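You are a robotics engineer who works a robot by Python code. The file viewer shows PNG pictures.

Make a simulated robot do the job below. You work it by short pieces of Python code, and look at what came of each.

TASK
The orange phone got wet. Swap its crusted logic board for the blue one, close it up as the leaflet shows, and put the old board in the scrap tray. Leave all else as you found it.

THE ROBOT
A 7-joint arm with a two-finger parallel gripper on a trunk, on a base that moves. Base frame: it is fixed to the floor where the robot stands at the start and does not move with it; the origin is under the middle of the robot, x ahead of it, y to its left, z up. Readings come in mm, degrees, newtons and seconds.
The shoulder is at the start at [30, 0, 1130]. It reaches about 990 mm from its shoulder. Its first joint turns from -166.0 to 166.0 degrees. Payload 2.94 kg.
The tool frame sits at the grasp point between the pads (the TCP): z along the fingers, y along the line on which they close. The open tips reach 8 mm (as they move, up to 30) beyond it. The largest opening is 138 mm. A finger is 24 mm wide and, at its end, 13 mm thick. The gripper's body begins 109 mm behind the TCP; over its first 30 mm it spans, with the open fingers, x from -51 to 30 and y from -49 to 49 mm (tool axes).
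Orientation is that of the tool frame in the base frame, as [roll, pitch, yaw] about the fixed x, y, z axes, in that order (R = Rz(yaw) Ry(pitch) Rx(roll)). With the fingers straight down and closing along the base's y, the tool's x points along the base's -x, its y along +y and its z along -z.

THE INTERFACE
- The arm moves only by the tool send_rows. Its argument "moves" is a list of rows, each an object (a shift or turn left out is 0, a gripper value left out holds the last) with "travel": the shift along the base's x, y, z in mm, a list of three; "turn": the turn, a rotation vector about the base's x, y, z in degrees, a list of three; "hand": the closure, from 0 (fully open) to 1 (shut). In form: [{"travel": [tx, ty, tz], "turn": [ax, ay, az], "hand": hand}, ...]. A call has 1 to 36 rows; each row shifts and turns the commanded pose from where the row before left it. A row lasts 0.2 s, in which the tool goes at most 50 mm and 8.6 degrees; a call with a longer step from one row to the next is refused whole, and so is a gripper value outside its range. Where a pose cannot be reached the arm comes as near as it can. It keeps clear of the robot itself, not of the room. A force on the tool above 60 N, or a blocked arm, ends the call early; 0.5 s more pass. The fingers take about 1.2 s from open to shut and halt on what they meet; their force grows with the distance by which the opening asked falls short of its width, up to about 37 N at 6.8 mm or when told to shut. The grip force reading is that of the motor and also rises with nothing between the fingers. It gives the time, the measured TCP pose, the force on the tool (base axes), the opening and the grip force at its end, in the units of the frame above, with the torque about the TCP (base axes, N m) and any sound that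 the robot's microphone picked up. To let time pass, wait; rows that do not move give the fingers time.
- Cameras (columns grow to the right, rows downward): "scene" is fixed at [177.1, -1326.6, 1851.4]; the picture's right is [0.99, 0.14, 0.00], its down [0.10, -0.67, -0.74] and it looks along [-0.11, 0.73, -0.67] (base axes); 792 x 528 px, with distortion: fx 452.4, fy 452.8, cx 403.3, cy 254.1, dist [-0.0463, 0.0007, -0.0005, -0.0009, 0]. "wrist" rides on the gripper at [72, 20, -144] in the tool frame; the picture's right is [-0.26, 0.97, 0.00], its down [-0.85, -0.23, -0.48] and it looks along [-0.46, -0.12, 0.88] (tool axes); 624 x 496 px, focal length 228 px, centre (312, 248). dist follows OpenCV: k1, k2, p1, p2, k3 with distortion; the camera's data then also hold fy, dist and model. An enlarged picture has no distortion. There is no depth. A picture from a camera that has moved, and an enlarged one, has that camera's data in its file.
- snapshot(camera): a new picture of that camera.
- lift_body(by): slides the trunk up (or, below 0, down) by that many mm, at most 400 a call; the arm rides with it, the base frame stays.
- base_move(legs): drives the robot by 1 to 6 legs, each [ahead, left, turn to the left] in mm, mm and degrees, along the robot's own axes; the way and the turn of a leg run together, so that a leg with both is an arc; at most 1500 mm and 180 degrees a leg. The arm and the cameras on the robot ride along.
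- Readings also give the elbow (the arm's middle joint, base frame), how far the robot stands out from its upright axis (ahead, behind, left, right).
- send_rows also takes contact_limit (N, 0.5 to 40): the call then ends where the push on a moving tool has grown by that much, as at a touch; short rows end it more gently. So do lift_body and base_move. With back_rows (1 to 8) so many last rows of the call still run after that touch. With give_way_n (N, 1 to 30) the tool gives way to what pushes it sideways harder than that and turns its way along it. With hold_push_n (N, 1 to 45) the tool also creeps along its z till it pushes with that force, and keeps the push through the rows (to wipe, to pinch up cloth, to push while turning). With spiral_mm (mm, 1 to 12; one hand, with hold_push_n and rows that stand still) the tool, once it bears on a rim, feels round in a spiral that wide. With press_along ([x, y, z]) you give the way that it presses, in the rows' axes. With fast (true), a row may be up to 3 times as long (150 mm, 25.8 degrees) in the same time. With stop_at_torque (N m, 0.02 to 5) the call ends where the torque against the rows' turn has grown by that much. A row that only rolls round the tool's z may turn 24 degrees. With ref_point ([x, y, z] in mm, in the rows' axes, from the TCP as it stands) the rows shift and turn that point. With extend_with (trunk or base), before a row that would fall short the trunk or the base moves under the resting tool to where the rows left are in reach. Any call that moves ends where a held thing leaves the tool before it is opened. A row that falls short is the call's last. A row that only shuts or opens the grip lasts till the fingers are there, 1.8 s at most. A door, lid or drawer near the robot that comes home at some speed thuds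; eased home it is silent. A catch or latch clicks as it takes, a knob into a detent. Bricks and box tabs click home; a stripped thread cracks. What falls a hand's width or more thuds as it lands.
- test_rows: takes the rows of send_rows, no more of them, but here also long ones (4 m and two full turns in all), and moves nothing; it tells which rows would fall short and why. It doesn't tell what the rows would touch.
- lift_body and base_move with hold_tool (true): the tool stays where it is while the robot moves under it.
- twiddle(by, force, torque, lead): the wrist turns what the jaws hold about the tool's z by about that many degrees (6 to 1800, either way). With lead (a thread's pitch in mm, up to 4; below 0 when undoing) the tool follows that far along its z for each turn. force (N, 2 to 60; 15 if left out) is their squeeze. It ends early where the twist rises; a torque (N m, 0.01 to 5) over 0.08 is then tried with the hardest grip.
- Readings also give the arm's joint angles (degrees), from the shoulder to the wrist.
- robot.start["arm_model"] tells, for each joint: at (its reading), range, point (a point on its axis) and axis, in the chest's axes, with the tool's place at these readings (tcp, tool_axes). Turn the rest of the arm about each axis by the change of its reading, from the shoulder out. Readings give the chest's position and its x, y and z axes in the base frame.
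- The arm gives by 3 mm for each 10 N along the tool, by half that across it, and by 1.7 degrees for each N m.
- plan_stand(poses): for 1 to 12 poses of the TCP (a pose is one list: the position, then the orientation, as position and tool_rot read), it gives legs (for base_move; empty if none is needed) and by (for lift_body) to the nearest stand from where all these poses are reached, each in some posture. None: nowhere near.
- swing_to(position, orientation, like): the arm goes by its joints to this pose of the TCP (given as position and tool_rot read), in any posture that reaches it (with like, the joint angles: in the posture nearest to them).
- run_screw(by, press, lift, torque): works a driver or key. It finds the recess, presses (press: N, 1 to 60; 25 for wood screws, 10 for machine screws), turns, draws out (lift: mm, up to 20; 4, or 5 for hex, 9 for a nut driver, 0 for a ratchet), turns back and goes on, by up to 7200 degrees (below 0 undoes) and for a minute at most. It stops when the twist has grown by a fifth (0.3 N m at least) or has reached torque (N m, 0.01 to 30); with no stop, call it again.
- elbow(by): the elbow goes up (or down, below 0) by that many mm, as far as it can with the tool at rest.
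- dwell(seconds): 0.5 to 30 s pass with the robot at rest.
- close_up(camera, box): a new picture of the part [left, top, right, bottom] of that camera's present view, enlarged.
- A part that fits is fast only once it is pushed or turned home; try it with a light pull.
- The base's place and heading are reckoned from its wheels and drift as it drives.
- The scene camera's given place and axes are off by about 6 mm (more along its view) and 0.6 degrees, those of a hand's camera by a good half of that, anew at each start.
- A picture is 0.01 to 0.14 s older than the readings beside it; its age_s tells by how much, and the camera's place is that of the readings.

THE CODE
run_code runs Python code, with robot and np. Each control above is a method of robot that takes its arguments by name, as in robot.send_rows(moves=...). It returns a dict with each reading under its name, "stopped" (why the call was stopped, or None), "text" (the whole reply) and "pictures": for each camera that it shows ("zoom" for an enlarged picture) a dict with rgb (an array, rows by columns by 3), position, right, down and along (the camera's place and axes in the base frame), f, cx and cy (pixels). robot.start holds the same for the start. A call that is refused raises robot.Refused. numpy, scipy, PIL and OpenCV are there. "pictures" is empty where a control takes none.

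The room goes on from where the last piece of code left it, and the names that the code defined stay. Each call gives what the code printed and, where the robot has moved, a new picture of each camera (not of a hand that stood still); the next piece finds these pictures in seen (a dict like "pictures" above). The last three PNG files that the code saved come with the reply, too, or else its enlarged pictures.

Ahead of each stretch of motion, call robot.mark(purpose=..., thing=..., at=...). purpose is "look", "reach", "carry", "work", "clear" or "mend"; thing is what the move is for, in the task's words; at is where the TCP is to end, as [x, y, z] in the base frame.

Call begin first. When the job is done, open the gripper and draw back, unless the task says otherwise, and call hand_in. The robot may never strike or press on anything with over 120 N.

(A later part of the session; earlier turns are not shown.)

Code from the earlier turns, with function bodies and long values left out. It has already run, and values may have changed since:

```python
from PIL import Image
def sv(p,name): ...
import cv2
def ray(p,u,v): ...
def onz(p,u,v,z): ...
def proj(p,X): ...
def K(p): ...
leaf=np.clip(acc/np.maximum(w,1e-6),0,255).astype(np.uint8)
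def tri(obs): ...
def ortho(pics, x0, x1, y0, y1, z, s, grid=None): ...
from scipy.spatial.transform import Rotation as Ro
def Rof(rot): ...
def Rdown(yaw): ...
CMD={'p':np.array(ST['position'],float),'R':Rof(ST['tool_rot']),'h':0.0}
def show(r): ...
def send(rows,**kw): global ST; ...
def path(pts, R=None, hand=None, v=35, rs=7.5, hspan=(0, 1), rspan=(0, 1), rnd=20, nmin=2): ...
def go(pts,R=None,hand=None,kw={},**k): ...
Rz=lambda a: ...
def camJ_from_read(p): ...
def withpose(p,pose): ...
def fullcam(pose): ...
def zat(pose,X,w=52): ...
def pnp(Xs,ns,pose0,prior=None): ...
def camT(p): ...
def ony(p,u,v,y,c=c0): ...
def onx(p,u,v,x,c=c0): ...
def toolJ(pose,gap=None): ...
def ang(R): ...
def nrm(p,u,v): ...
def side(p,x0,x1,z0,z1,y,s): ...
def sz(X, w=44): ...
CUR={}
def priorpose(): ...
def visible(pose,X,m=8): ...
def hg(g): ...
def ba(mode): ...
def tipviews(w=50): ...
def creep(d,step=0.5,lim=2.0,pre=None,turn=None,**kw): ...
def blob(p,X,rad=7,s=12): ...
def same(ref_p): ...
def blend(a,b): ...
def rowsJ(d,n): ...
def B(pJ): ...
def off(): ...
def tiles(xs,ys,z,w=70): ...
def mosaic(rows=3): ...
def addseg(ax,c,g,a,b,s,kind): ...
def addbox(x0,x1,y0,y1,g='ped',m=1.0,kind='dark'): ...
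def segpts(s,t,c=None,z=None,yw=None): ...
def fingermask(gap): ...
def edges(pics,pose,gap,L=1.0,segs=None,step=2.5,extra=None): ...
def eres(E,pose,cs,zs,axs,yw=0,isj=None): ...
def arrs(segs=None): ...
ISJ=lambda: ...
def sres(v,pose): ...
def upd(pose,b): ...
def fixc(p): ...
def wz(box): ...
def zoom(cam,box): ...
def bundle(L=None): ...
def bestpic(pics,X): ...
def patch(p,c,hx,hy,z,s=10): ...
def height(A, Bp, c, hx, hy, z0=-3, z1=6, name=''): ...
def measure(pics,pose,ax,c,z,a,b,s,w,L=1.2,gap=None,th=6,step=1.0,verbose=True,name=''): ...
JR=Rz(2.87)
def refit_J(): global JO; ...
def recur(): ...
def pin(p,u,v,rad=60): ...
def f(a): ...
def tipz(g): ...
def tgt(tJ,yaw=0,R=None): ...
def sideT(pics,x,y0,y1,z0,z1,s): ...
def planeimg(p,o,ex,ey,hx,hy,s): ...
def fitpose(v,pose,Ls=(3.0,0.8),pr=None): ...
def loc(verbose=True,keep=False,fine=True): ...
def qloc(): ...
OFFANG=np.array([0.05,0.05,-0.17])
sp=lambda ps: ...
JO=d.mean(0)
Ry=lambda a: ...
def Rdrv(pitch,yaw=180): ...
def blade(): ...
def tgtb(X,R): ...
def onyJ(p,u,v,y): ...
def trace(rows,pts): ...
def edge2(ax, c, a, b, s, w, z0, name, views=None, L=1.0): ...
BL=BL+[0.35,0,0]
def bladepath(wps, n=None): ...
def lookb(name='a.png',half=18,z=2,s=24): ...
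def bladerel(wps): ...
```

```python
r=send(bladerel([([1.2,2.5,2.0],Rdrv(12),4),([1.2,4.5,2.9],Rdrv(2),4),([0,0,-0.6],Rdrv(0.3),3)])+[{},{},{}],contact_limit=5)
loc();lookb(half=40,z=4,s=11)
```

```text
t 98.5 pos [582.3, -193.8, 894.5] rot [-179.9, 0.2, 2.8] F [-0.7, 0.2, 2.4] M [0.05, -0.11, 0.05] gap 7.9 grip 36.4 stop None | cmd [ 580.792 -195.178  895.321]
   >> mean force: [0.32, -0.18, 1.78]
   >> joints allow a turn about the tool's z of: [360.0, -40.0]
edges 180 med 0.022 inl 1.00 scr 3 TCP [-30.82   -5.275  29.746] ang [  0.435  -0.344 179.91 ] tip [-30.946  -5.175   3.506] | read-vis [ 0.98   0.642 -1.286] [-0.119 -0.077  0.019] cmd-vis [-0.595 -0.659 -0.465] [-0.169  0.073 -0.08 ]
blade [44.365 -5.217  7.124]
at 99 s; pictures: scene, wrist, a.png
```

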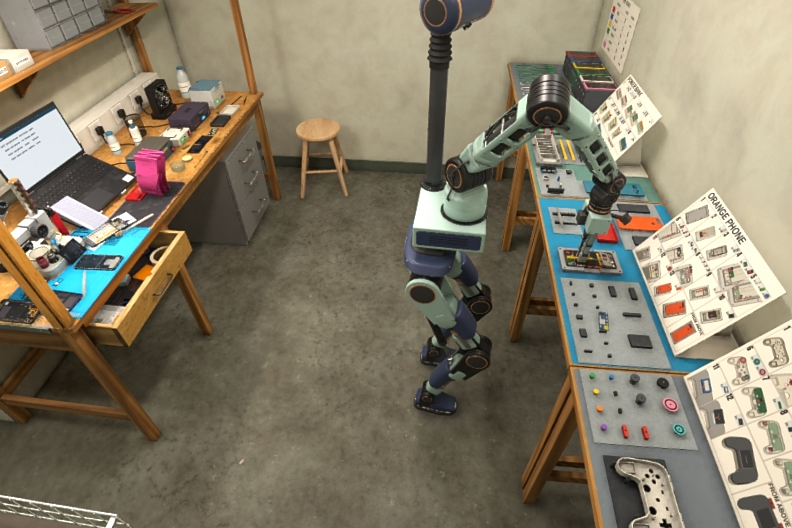

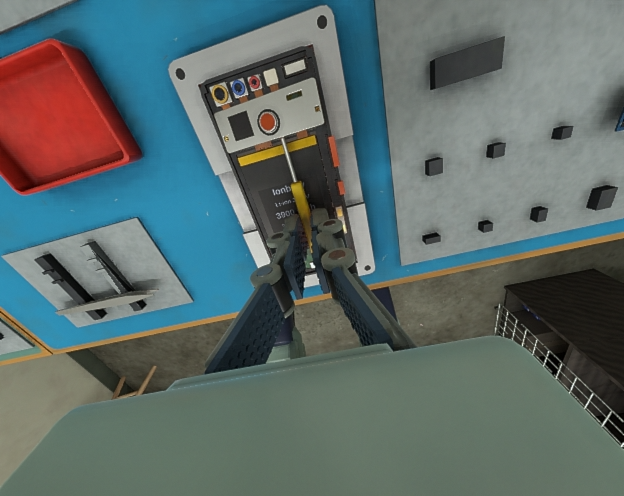

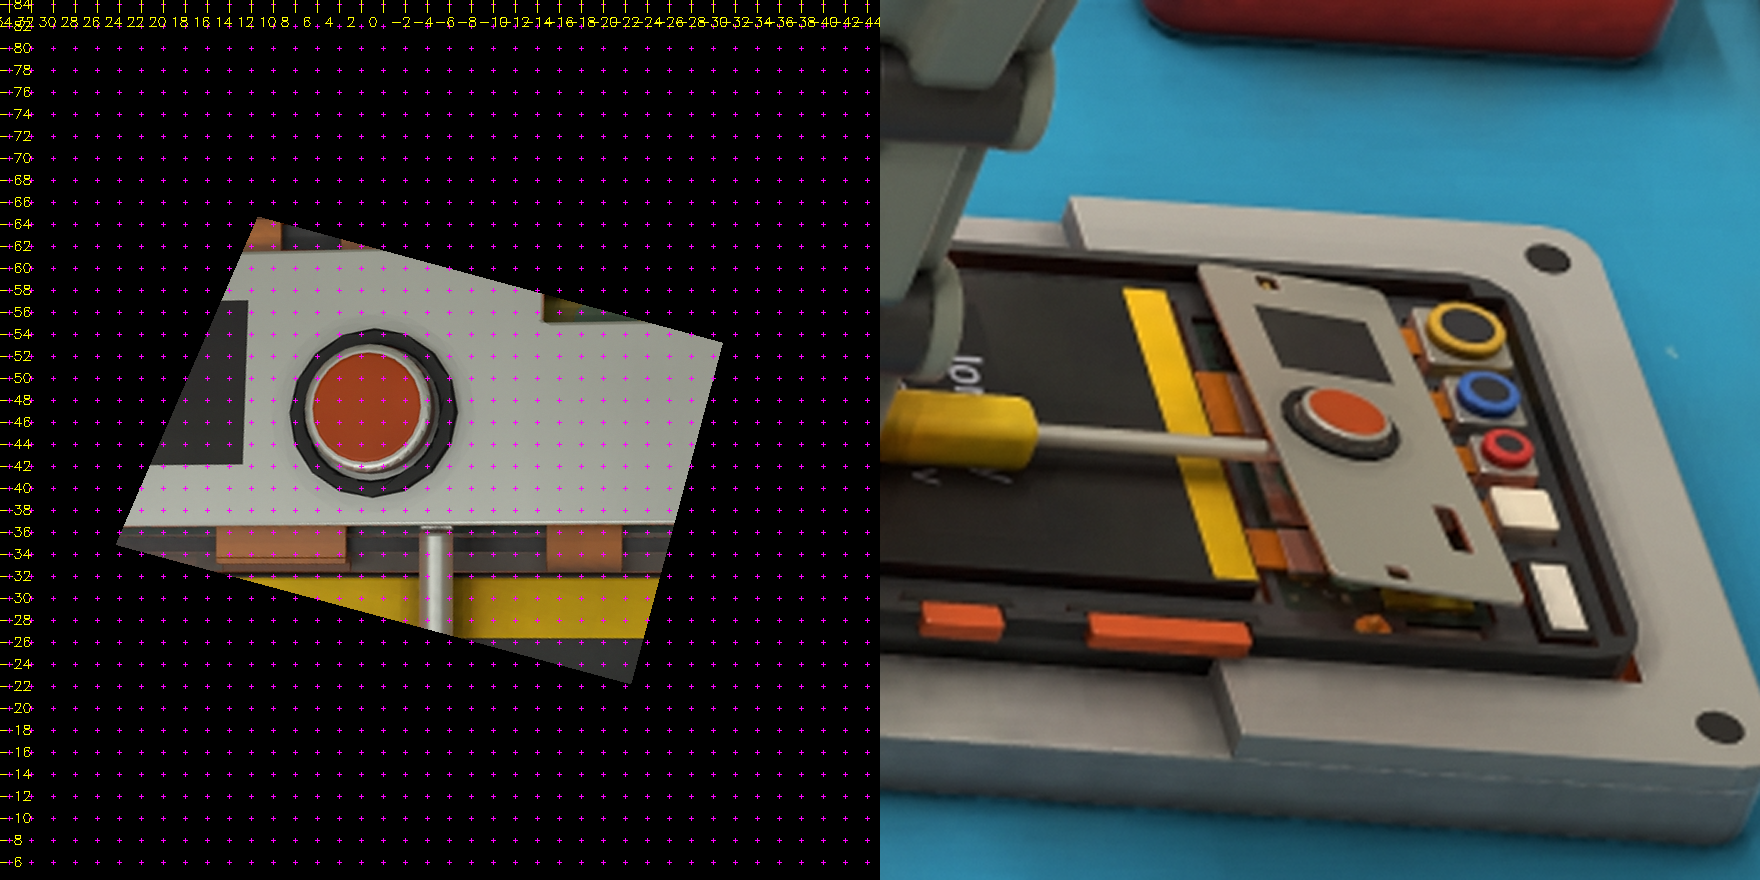

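```python
w1=zat(CUR['pose'],[49,0,5],125);s1=sz([49,0,5],30)
Image.fromarray(cv2.resize(w1['rgb'],None,fx=2,fy=2,interpolation=cv2.INTER_CUBIC)).save('a.png')
Image.fromarray(cv2.resize(s1['rgb'],None,fx=2,fy=2,interpolation=cv2.INTER_CUBIC)).save('b.png')
```

```text
at 99 s; pictures: a.png, b.png
```

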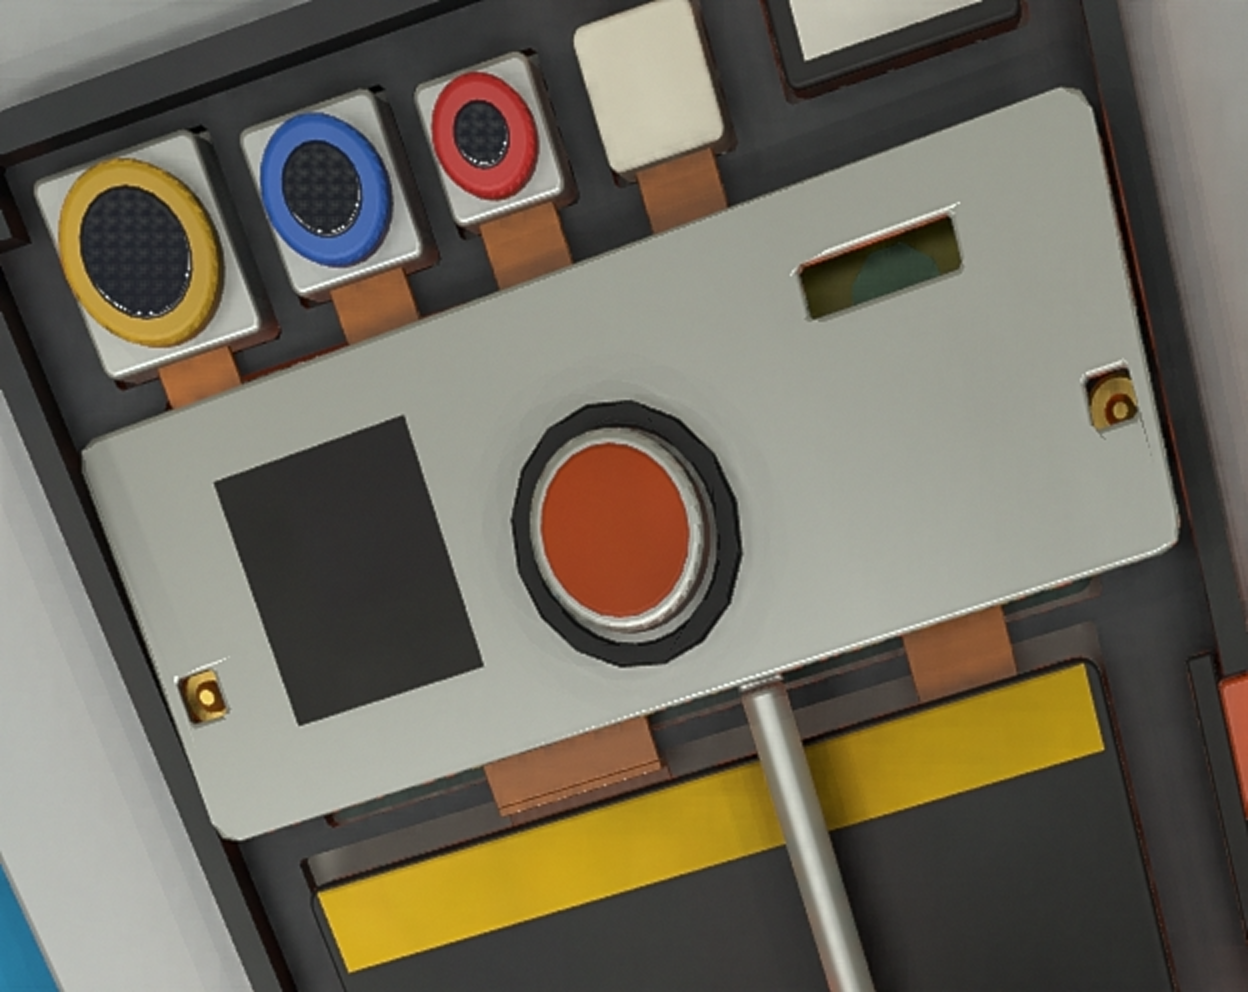

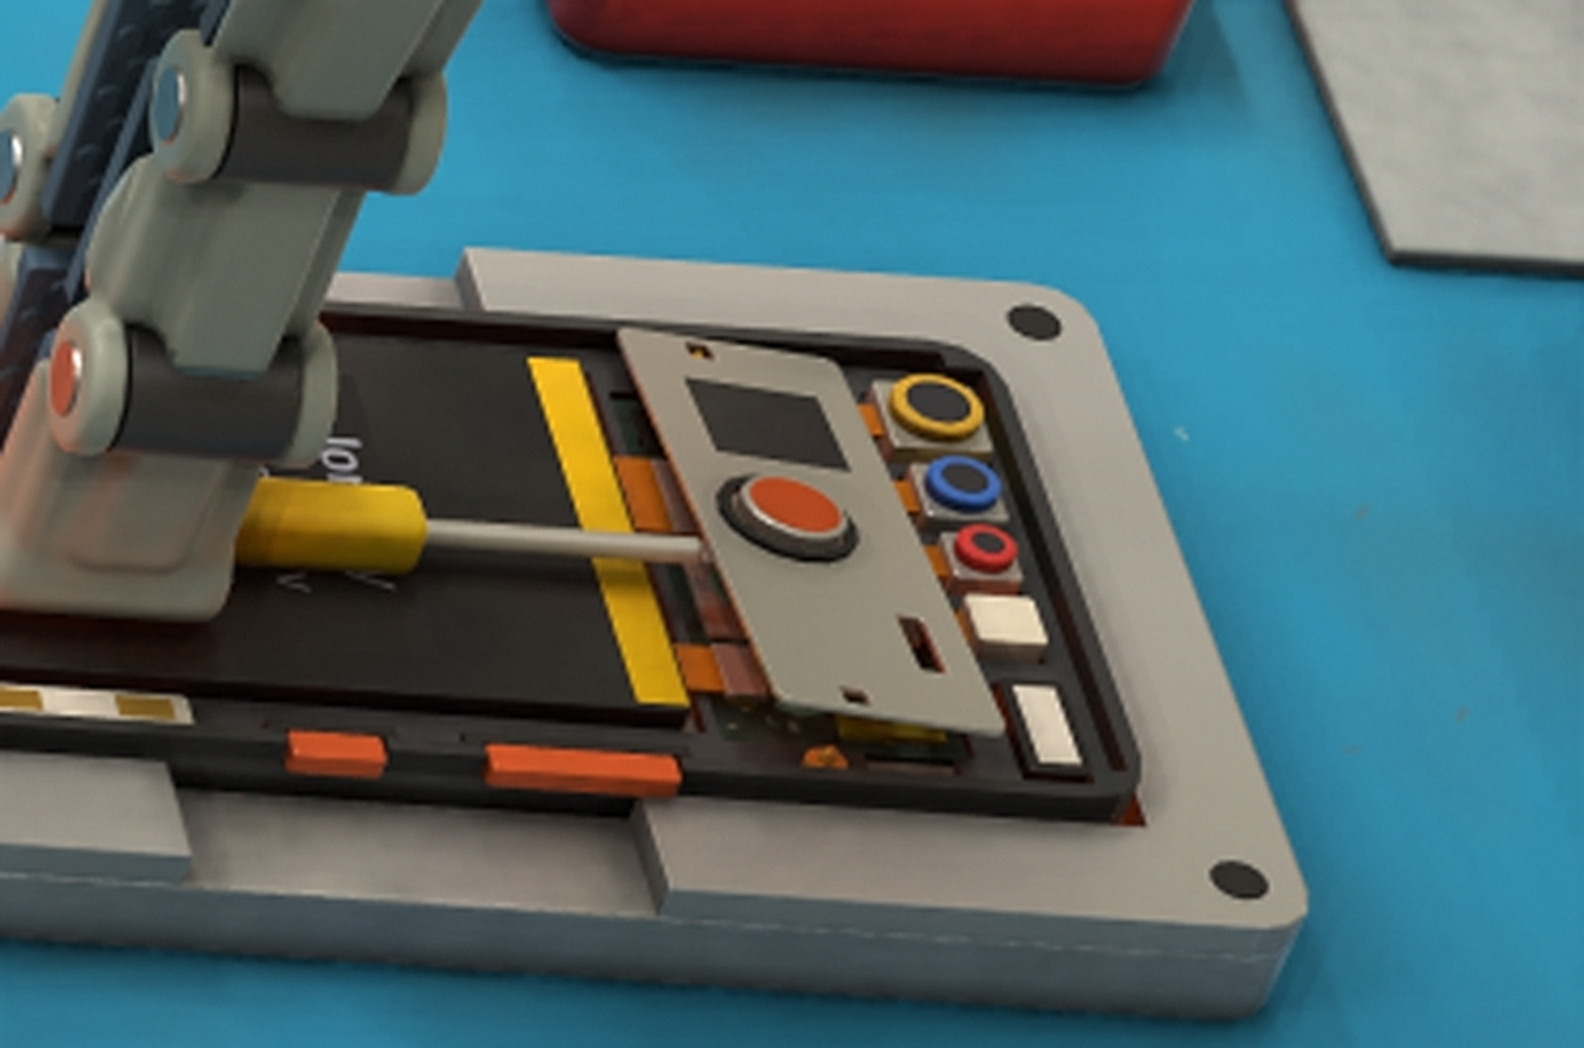

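```python
def T2(p,a,q,b,k=2): return tri([(p,(a[0]+.5)/k-.5,(a[1]+.5)/k-.5),(q,(b[0]+.5)/k-.5,(b[1]+.5)/k-.5)])
for nm,a,b in [('near+',(226,846),(613,327)),('far+',(77,443),(836,357)),('far-',(1088,80),(1006,733)),('near-',(1184,545),(782,703)),('g1',(214,481),(819,396)),('g2',(404,415),(852,470)),('g3',(484,665),(717,455)),('g4',(301,725),(685,378)),('pin-',(1118,409),(826,750))]:
    print(nm,*T2(w1,a,s1,b))
```

```text
near+ [36.409 34.247  4.378] [0.007 0.007]
far+ [61.295 33.904  2.335] [0.09 0.09]
far- [ 61.574 -34.323   9.185] [0.032 0.032]
near- [ 37.174 -34.158  11.349] [0.309 0.309]
g1 [57.028 25.716  3.577] [0.12 0.12]
g2 [57.066 11.984  4.943] [0.13 0.13]
g3 [42.373 12.271  5.643] [0.17 0.17]
g4 [42.175 25.825  4.862] [0.106 0.106]
pin- [ 45.256 -32.032   2.83 ] [0.175 0.175]
at 99 s; pictures: none, as the robot has not moved
```

```python
r=send(bladerel([([-1.0,1.5,1.2],None,2),([-2.4,5.6,0],None,5),([0,0,-1.0],None,2)])+[{},{},{}],contact_limit=5)
loc();print(blade())
w1=zat(CUR['pose'],[49,0,5],125);s1=sz([49,0,5],30)
Image.fromarray(cv2.resize(w1['rgb'],None,fx=2,fy=2,interpolation=cv2.INTER_CUBIC)).save('a.png')
Image.fromarray(cv2.resize(s1['rgb'],None,fx=2,fy=2,interpolation=cv2.INTER_CUBIC)).save('b.png')
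```

```text
t 101.1 pos [577.5, -186.3, 895.6] rot [-179.8, 0.6, 2.7] F [0.8, 0.7, 0.0] M [0.01, 0.02, -0.01] gap 7.9 grip 37.0 stop None | cmd [ 577.041 -188.257  895.521]
   >> mean force: [-0.26, 0.04, -0.11]
   >> joints allow a turn about the tool's z of: [360.0, -40.0]
edges 173 med 0.020 inl 1.00 scr 2 TCP [-34.743   2.183  30.259] ang [  0.73   -0.374 179.893] tip [-34.956   2.292   4.02 ] | read-vis [ 0.485  0.915 -0.7  ] [-0.037  0.135 -0.065] cmd-vis [-0.071 -1.017 -0.779] [-0.188 -0.114 -0.064]
[40.367  2.228  7.391]
at 101 s; pictures: scene, wrist, a.png, b.png
```

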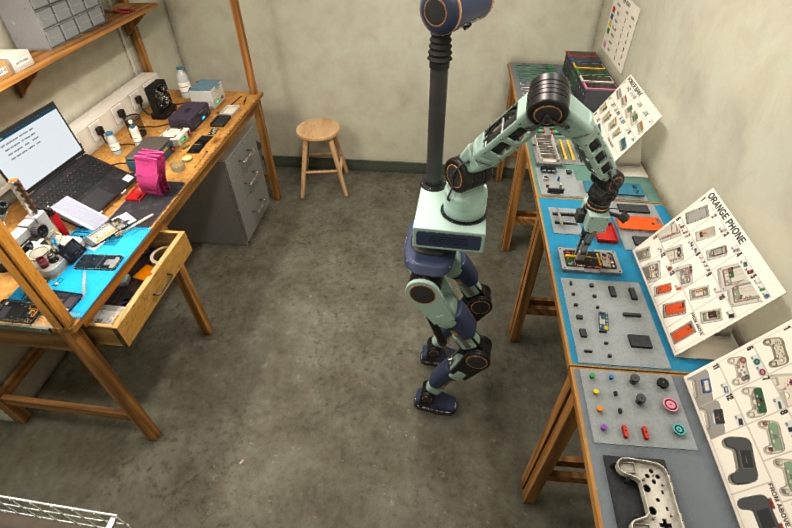

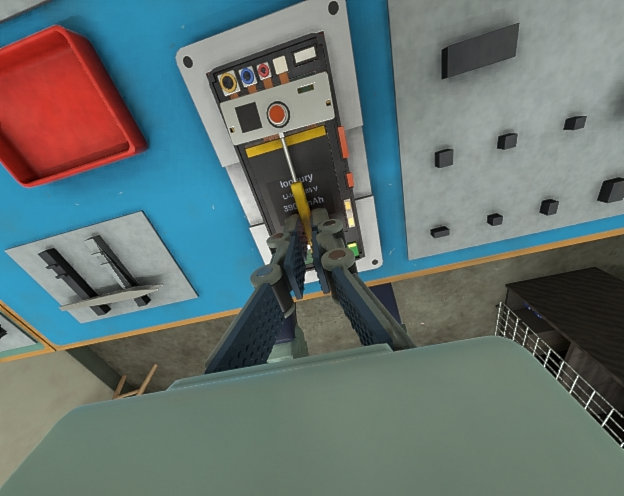

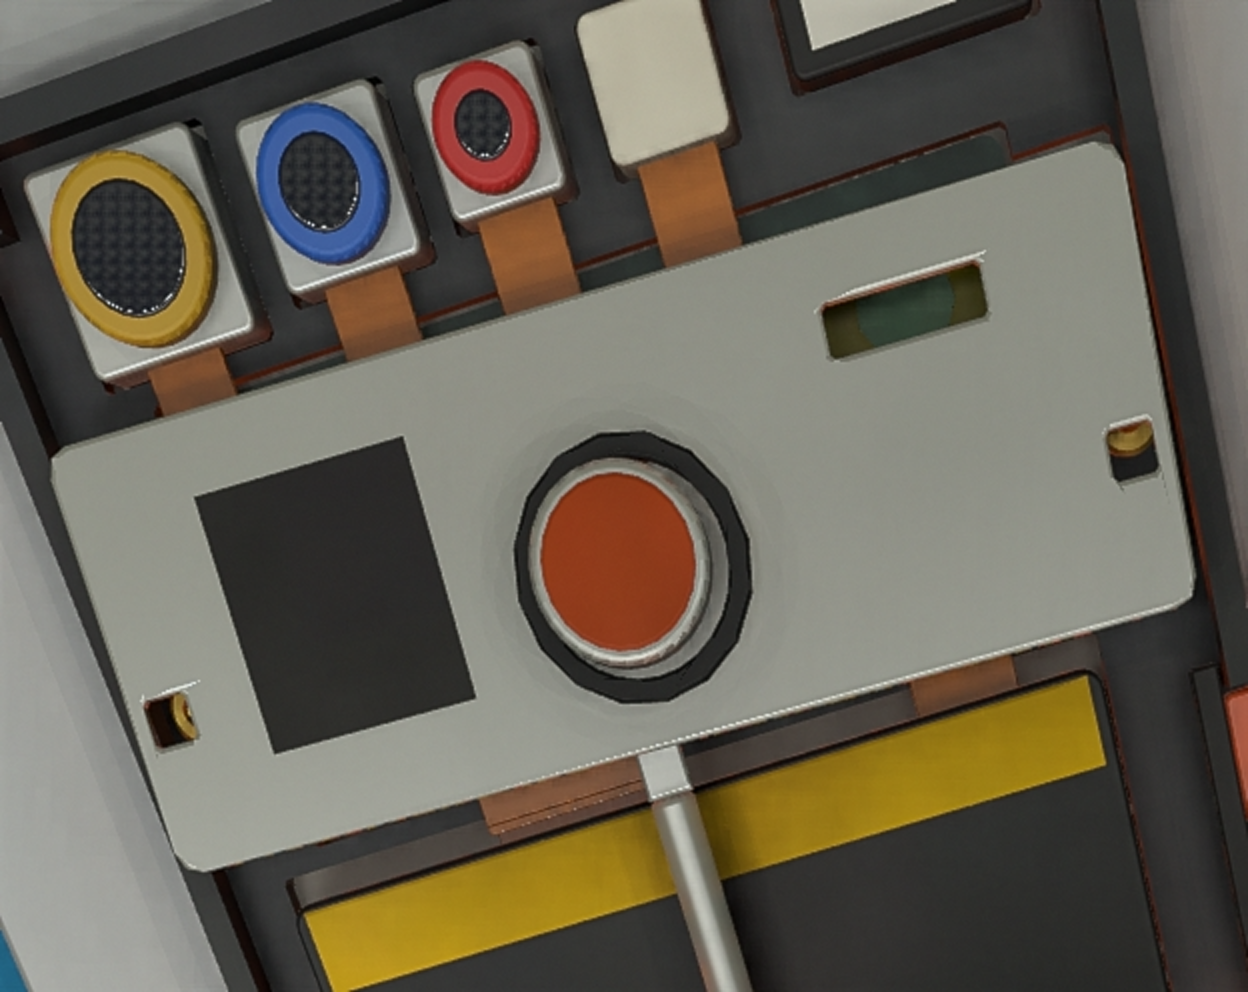

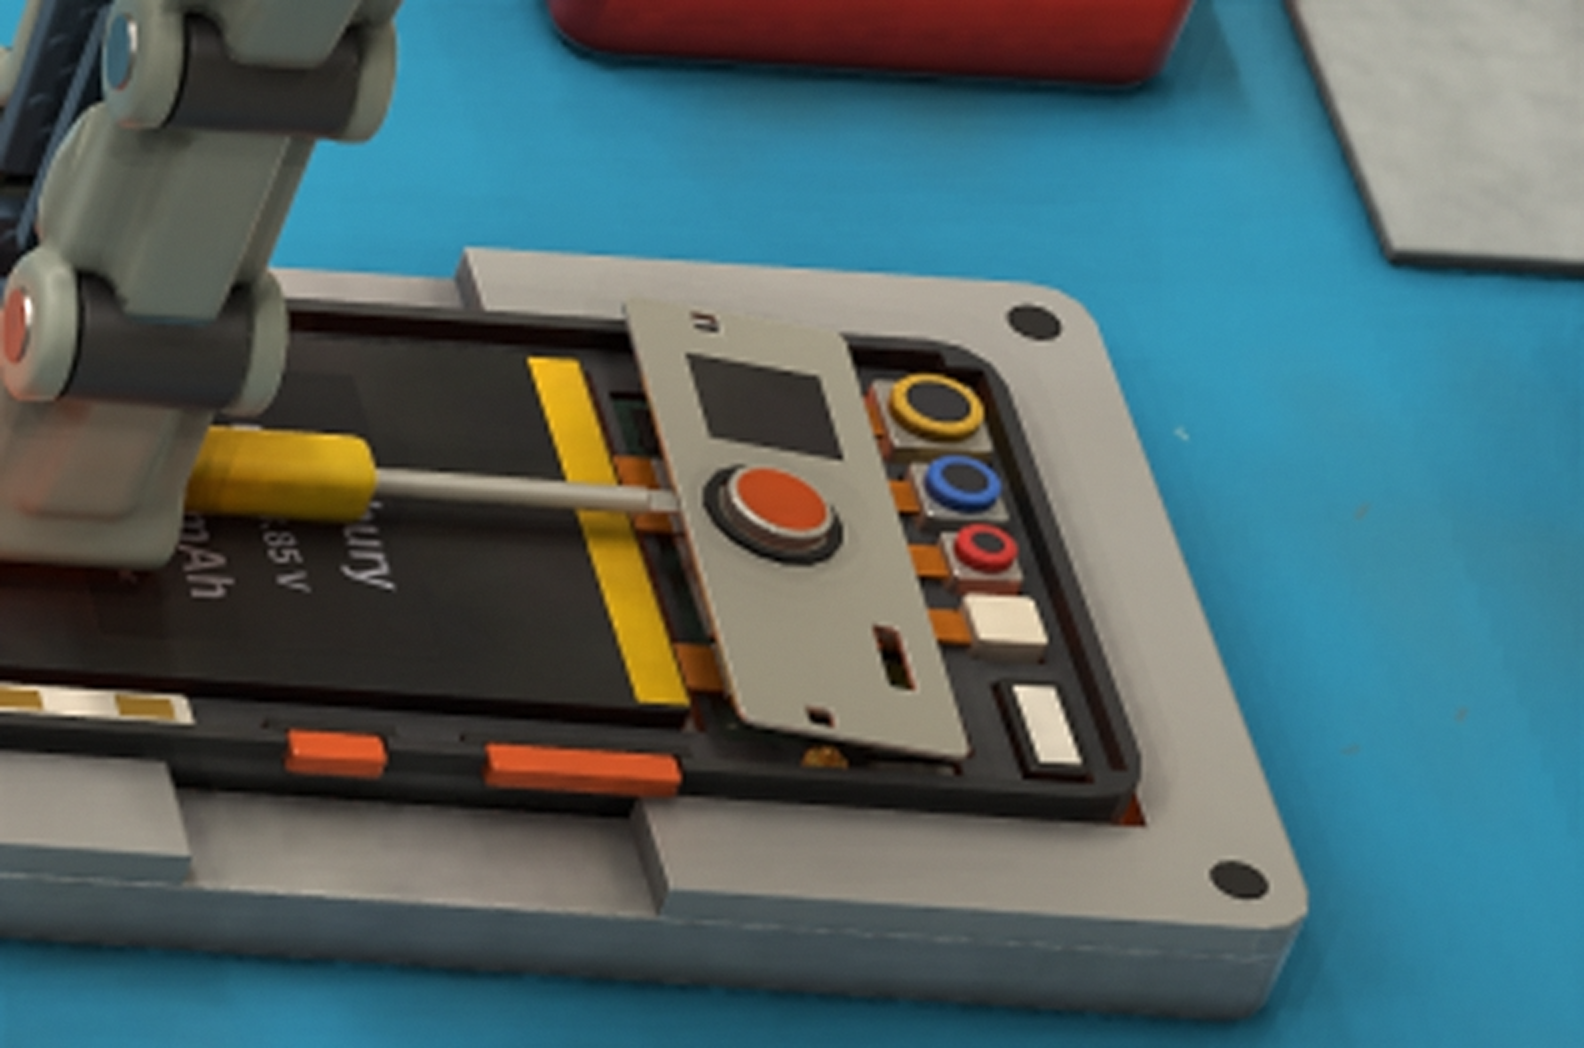

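```python
for nm,a,b in [('near+',(186,876),(622,298)),('far+',(48,450),(843,332)),('far-',(1124,136),(972,760)),('near-',(1198,600),(740,724))]:
    print(nm,*T2(w1,a,s1,b))
robot.mark(purpose='clear',thing='flat driver, left as a prop',at=(CMD['p']+[0,0,14]).tolist())
r=send([{'travel':[0,0,-0.5]},{'hand':hg(13),'travel':[0,0,0.3]},{'hand':hg(18),'travel':[0,0,1.0]},{'travel':[0,0,5]},{'travel':[0,0,9]}])
s1=sz([25,0,5],50);sv(s1,'b.png')
qloc();w1=zat(CUR['pose'],[40,0,5],125);sv(w1,'a.png')
```

```text
near+ [36.29  34.933  8.24 ] [0.16 0.16]
far+ [60.878 33.791  6.187] [0.07 0.07]
far- [ 58.783 -34.995   5.562] [0.126 0.126]
near- [ 34.162 -33.904   7.568] [0.071 0.071]
t 102.7 pos [576.6, -187.7, 909.8] rot [-179.8, 0.5, 2.8] F [0.2, 0.4, 0.4] M [-0.04, 0.02, -0.01] gap 17.5 grip 0.0 stop None | cmd [ 577.041 -188.257  910.321]
   >> joints allow a turn about the tool's z of: [360.0, -40.0]
edges 180 med 0.026 inl 1.00 scr 3 TCP [-34.933   2.359  44.168] ang [  0.562  -0.269 179.916] tip [-35.104   2.441  16.83 ] | read-vis [-0.294 -0.614 -0.408] [0.029 0.142 0.012] cmd-vis [ 0.118 -1.193  0.113] [-0.121 -0.008 -0.087]
at 103 s; pictures: scene, wrist, b.png, a.png
```

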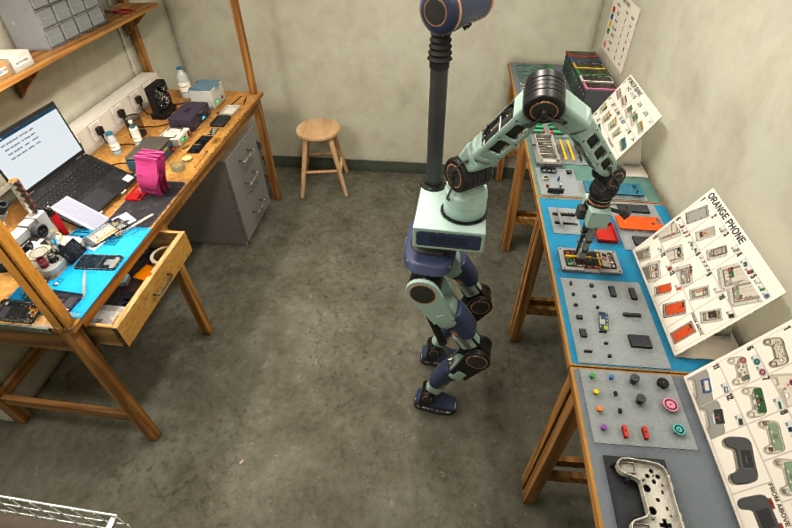

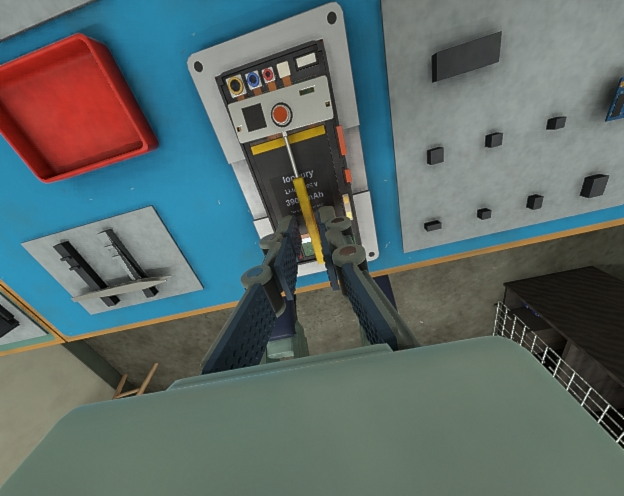

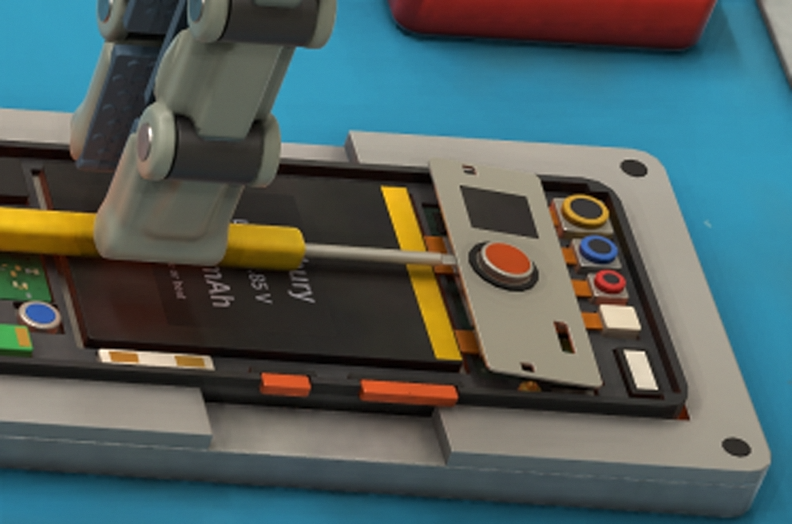

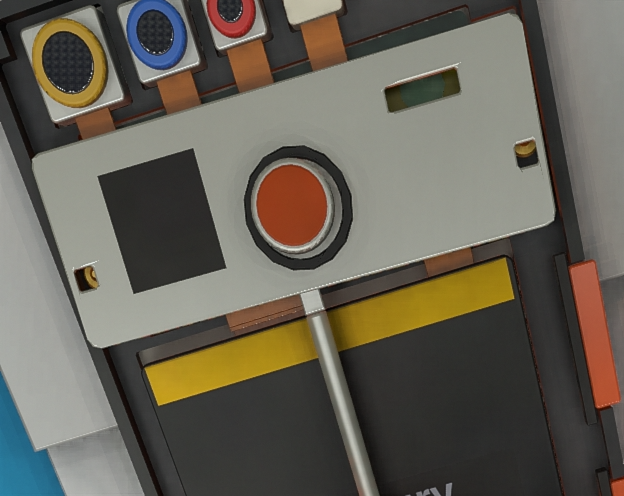

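```python
s1=sz([49,0,5],30)
p_,R_=tgt([46.5,-0.05,4.2+tipz(68.8)],180-1.75)
robot.mark(purpose='reach',thing='shield plate with the fingerprint sensor',at=p_.tolist())
r=go([p_+JR@[-12,0,13],p_],R_,hand=hg(77),v=22,hspan=(0,0.55),rnd=12)
loc()
Image.fromarray(ortho(CUR['pics'],20,80,-55,55,7,11,5)).save('a.png');sv(sz([49,0,5],36),'b.png')
```

```text
t 104.3 pos [659.5, -186.5, 897.4] rot [-179.9, -0.1, 1.1] F [-0.8, 1.0, -0.4] M [-0.02, 0.01, -0.03] gap 76.7 grip 0.1 stop None | cmd [ 658.492 -186.586  897.272]
   >> joints allow a turn about the tool's z of: [360.0, -40.0]
edges 158 med 0.030 inl 1.00 scr 4 TCP [46.609 -0.429 30.703] ang [ -0.193  -0.203 178.244] tip [46.666 -0.371  4.797] | read-vis [ 1.02  -0.779  0.657] [-0.031  0.023 -0.014] cmd-vis [ 0.009 -0.814  0.529] [-0.078  0.176 -0.164]
at 104 s; pictures: scene, wrist, a.png, b.png
```

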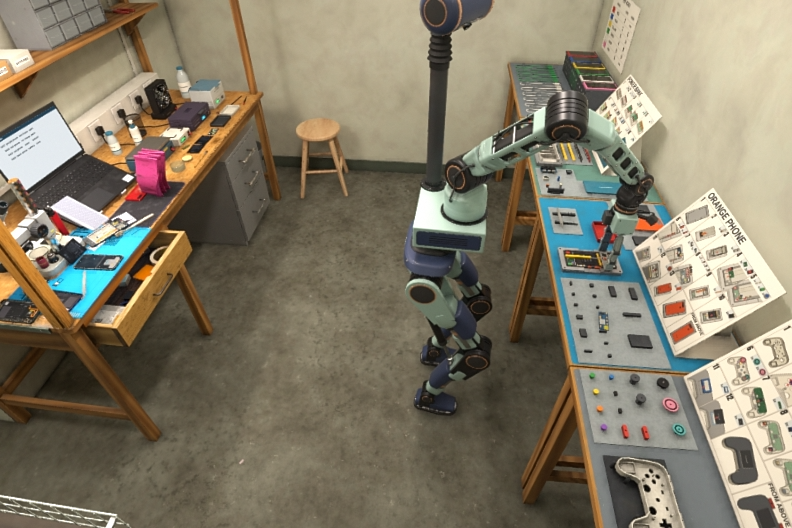

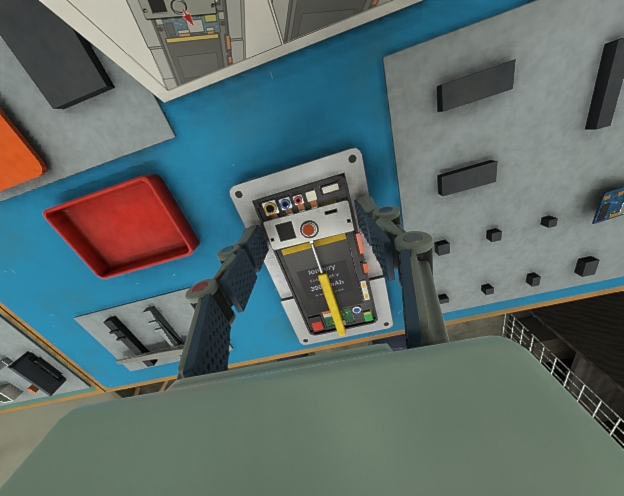

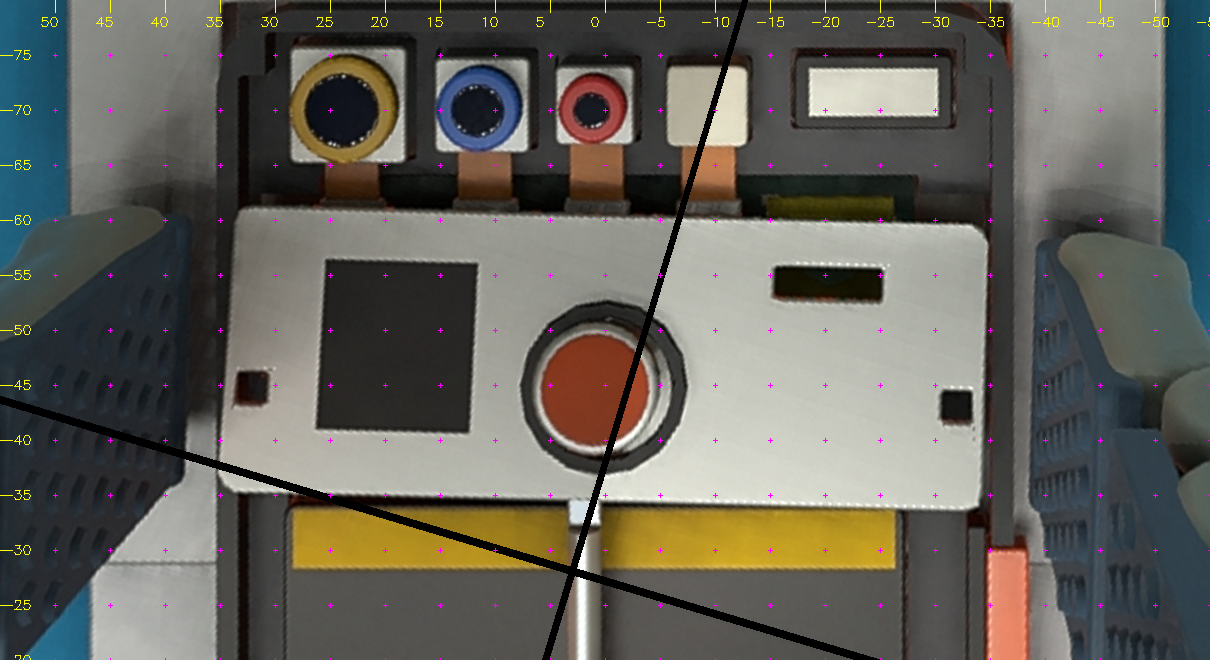

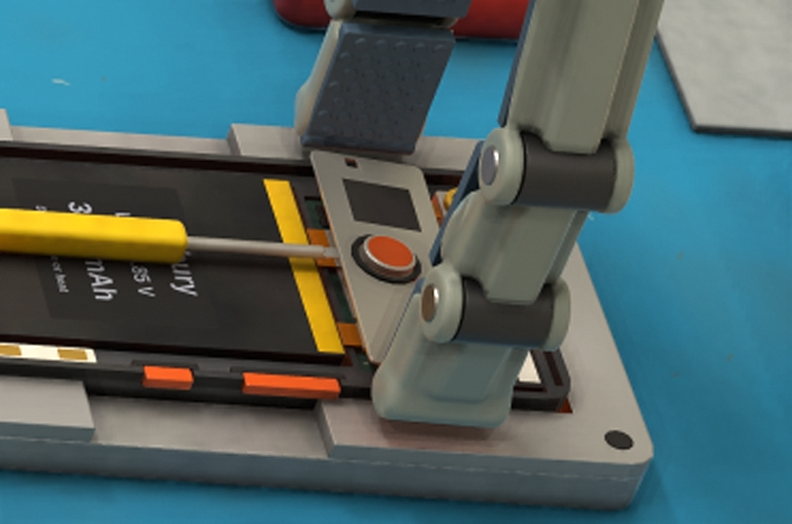

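```python
import inspect
print(type(leaf), getattr(leaf,'shape',None))
try:
    Image.fromarray(leaf).save('leaf.png')
except Exception as e: print(e)
qloc()
Image.fromarray(tipviews(60)).save('a.png')
s=robot.snapshot(camera='scene')
q=sz([40,-60,0],200); sv(q,'b.png')
```

```text
<class 'numpy.ndarray'> (1500, 2000, 3)
edges 139 med 0.028 inl 1.00 scr 1 TCP [46.624 -0.478 30.788] ang [ -0.169  -0.248 178.236] tip [46.674 -0.406  4.881] | read-vis [ 1.005 -0.73   0.572] [-0.061  0.008 -0.007] cmd-vis [-0.006 -0.765  0.444] [-0.108  0.161 -0.157]
at 104 s; pictures: leaf.png, a.png, b.png
```

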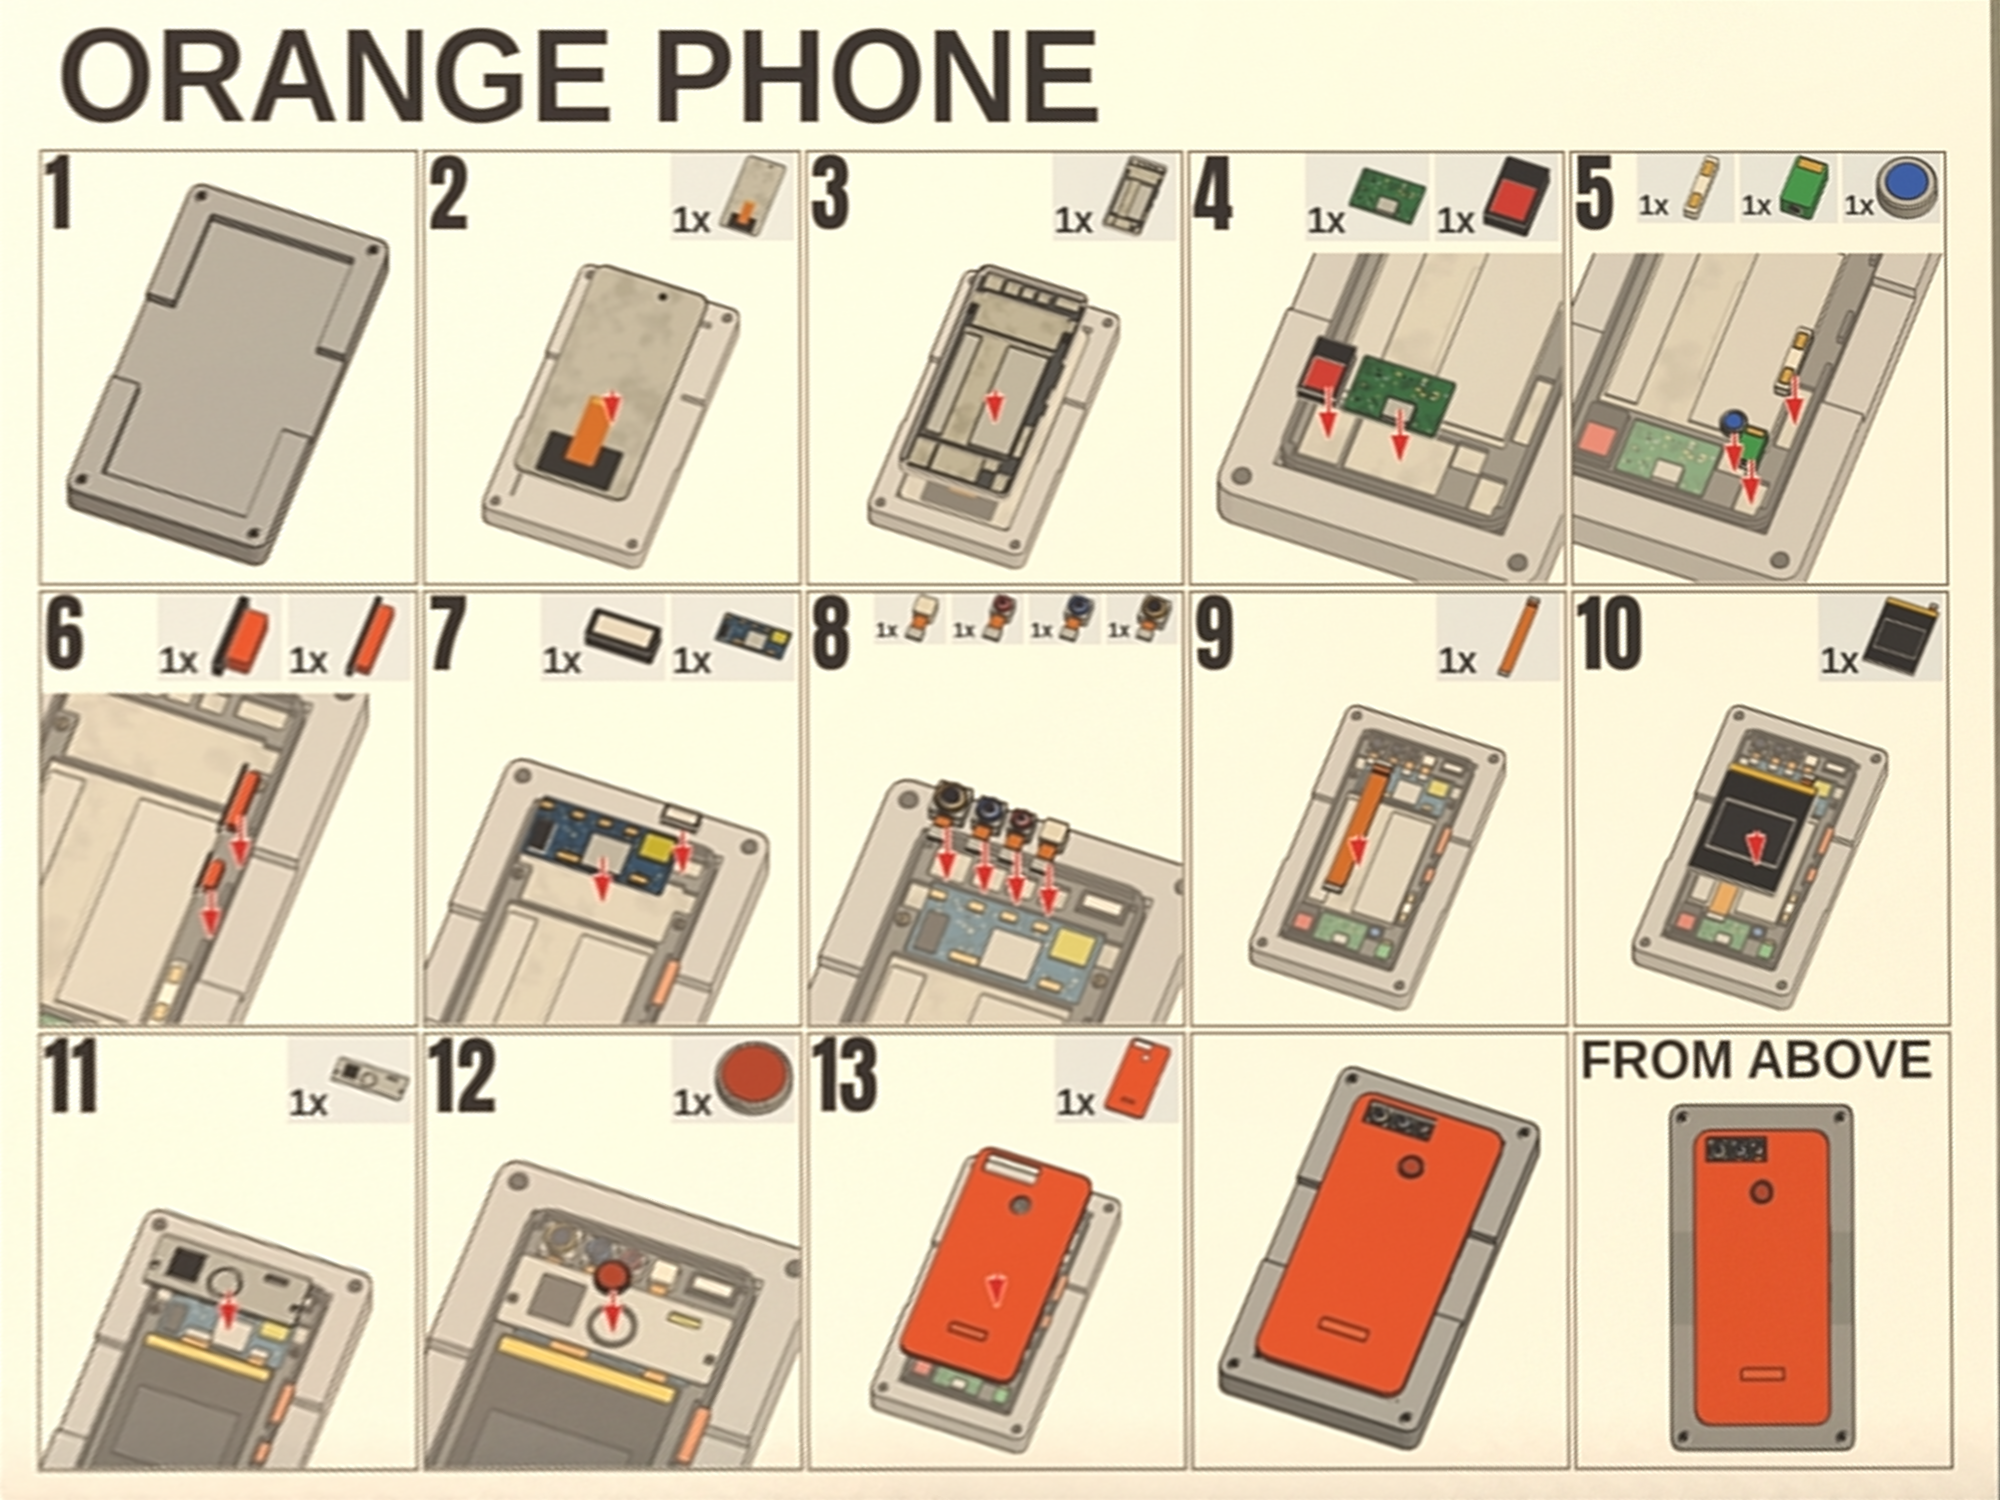

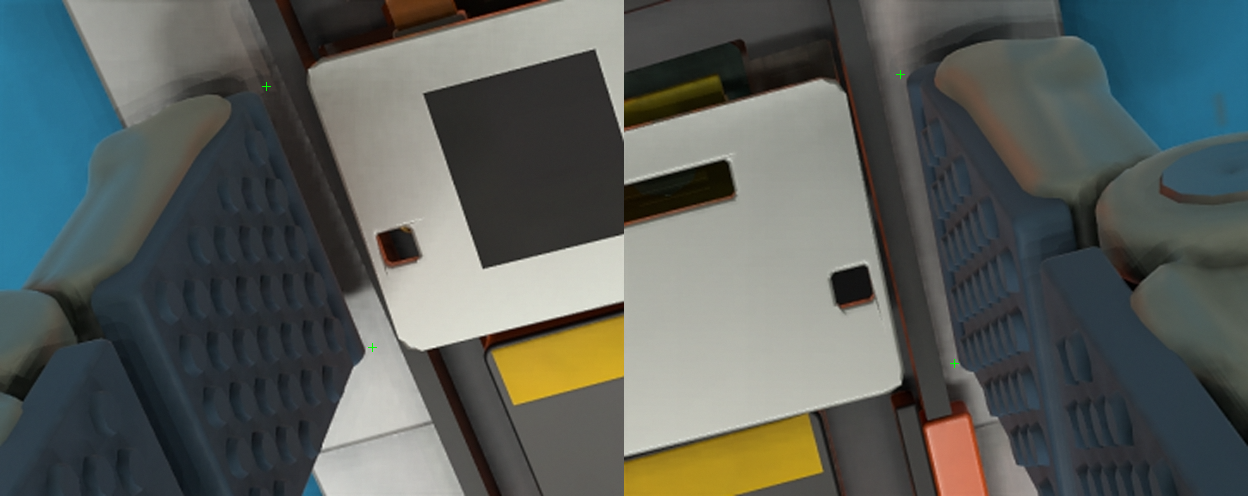

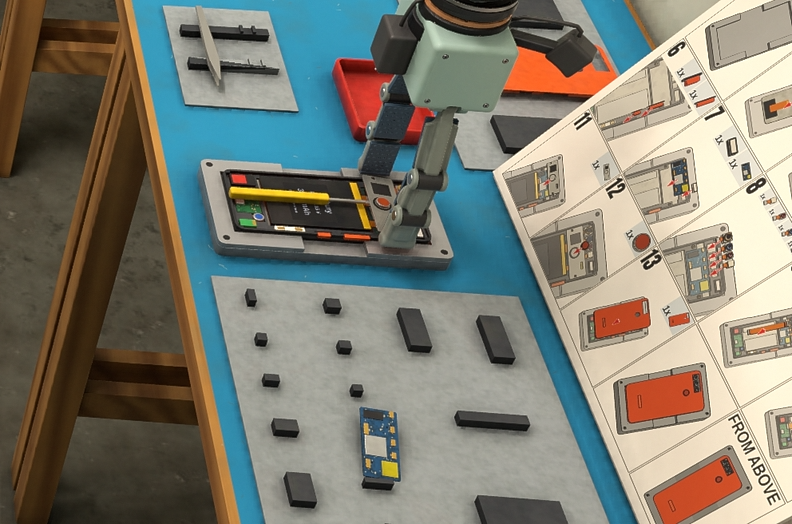

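```python
p,R=tgt([46.7,0.0,30.5],178.25)
robot.mark(purpose='reach',thing='shield plate',at=p.tolist())
d=p-CMD['p']
rows=[{'travel':(d/2).tolist(),'hand':hg(73.5)},{'travel':(d/2).tolist(),'hand':hg(70.5)},{'hand':hg(68)},{'hand':hg(66)},{},{},{}]
send(rows)
qloc()
Image.fromarray(tipviews(60)).save('a.png')
sv(sz([47,0,6],40),'b.png')
```

```text
t 106.1 pos [659.0, -187.1, 896.4] rot [-179.9, -0.2, 1.1] F [-0.3, 0.3, 0.0] M [0.03, -0.01, -0.01] gap 68.8 grip 10.5 stop None | cmd [ 658.544 -186.105  896.985]
   >> mean force: [0.13, 0.11, -0.03]
   >> joints allow a turn about the tool's z of: [360.0, -40.0]
edges 142 med 0.027 inl 1.00 scr 1 TCP [46.707 -1.055 31.092] ang [ -0.276  -0.202 178.234] tip [46.791 -0.995  4.173] | read-vis [ 0.393 -0.726 -0.732] [-0.034 -0.024 -0.004] cmd-vis [-0.012  0.291 -0.147] [-0.077  0.229 -0.154]
at 106 s; pictures: scene, wrist, a.png, b.png
```

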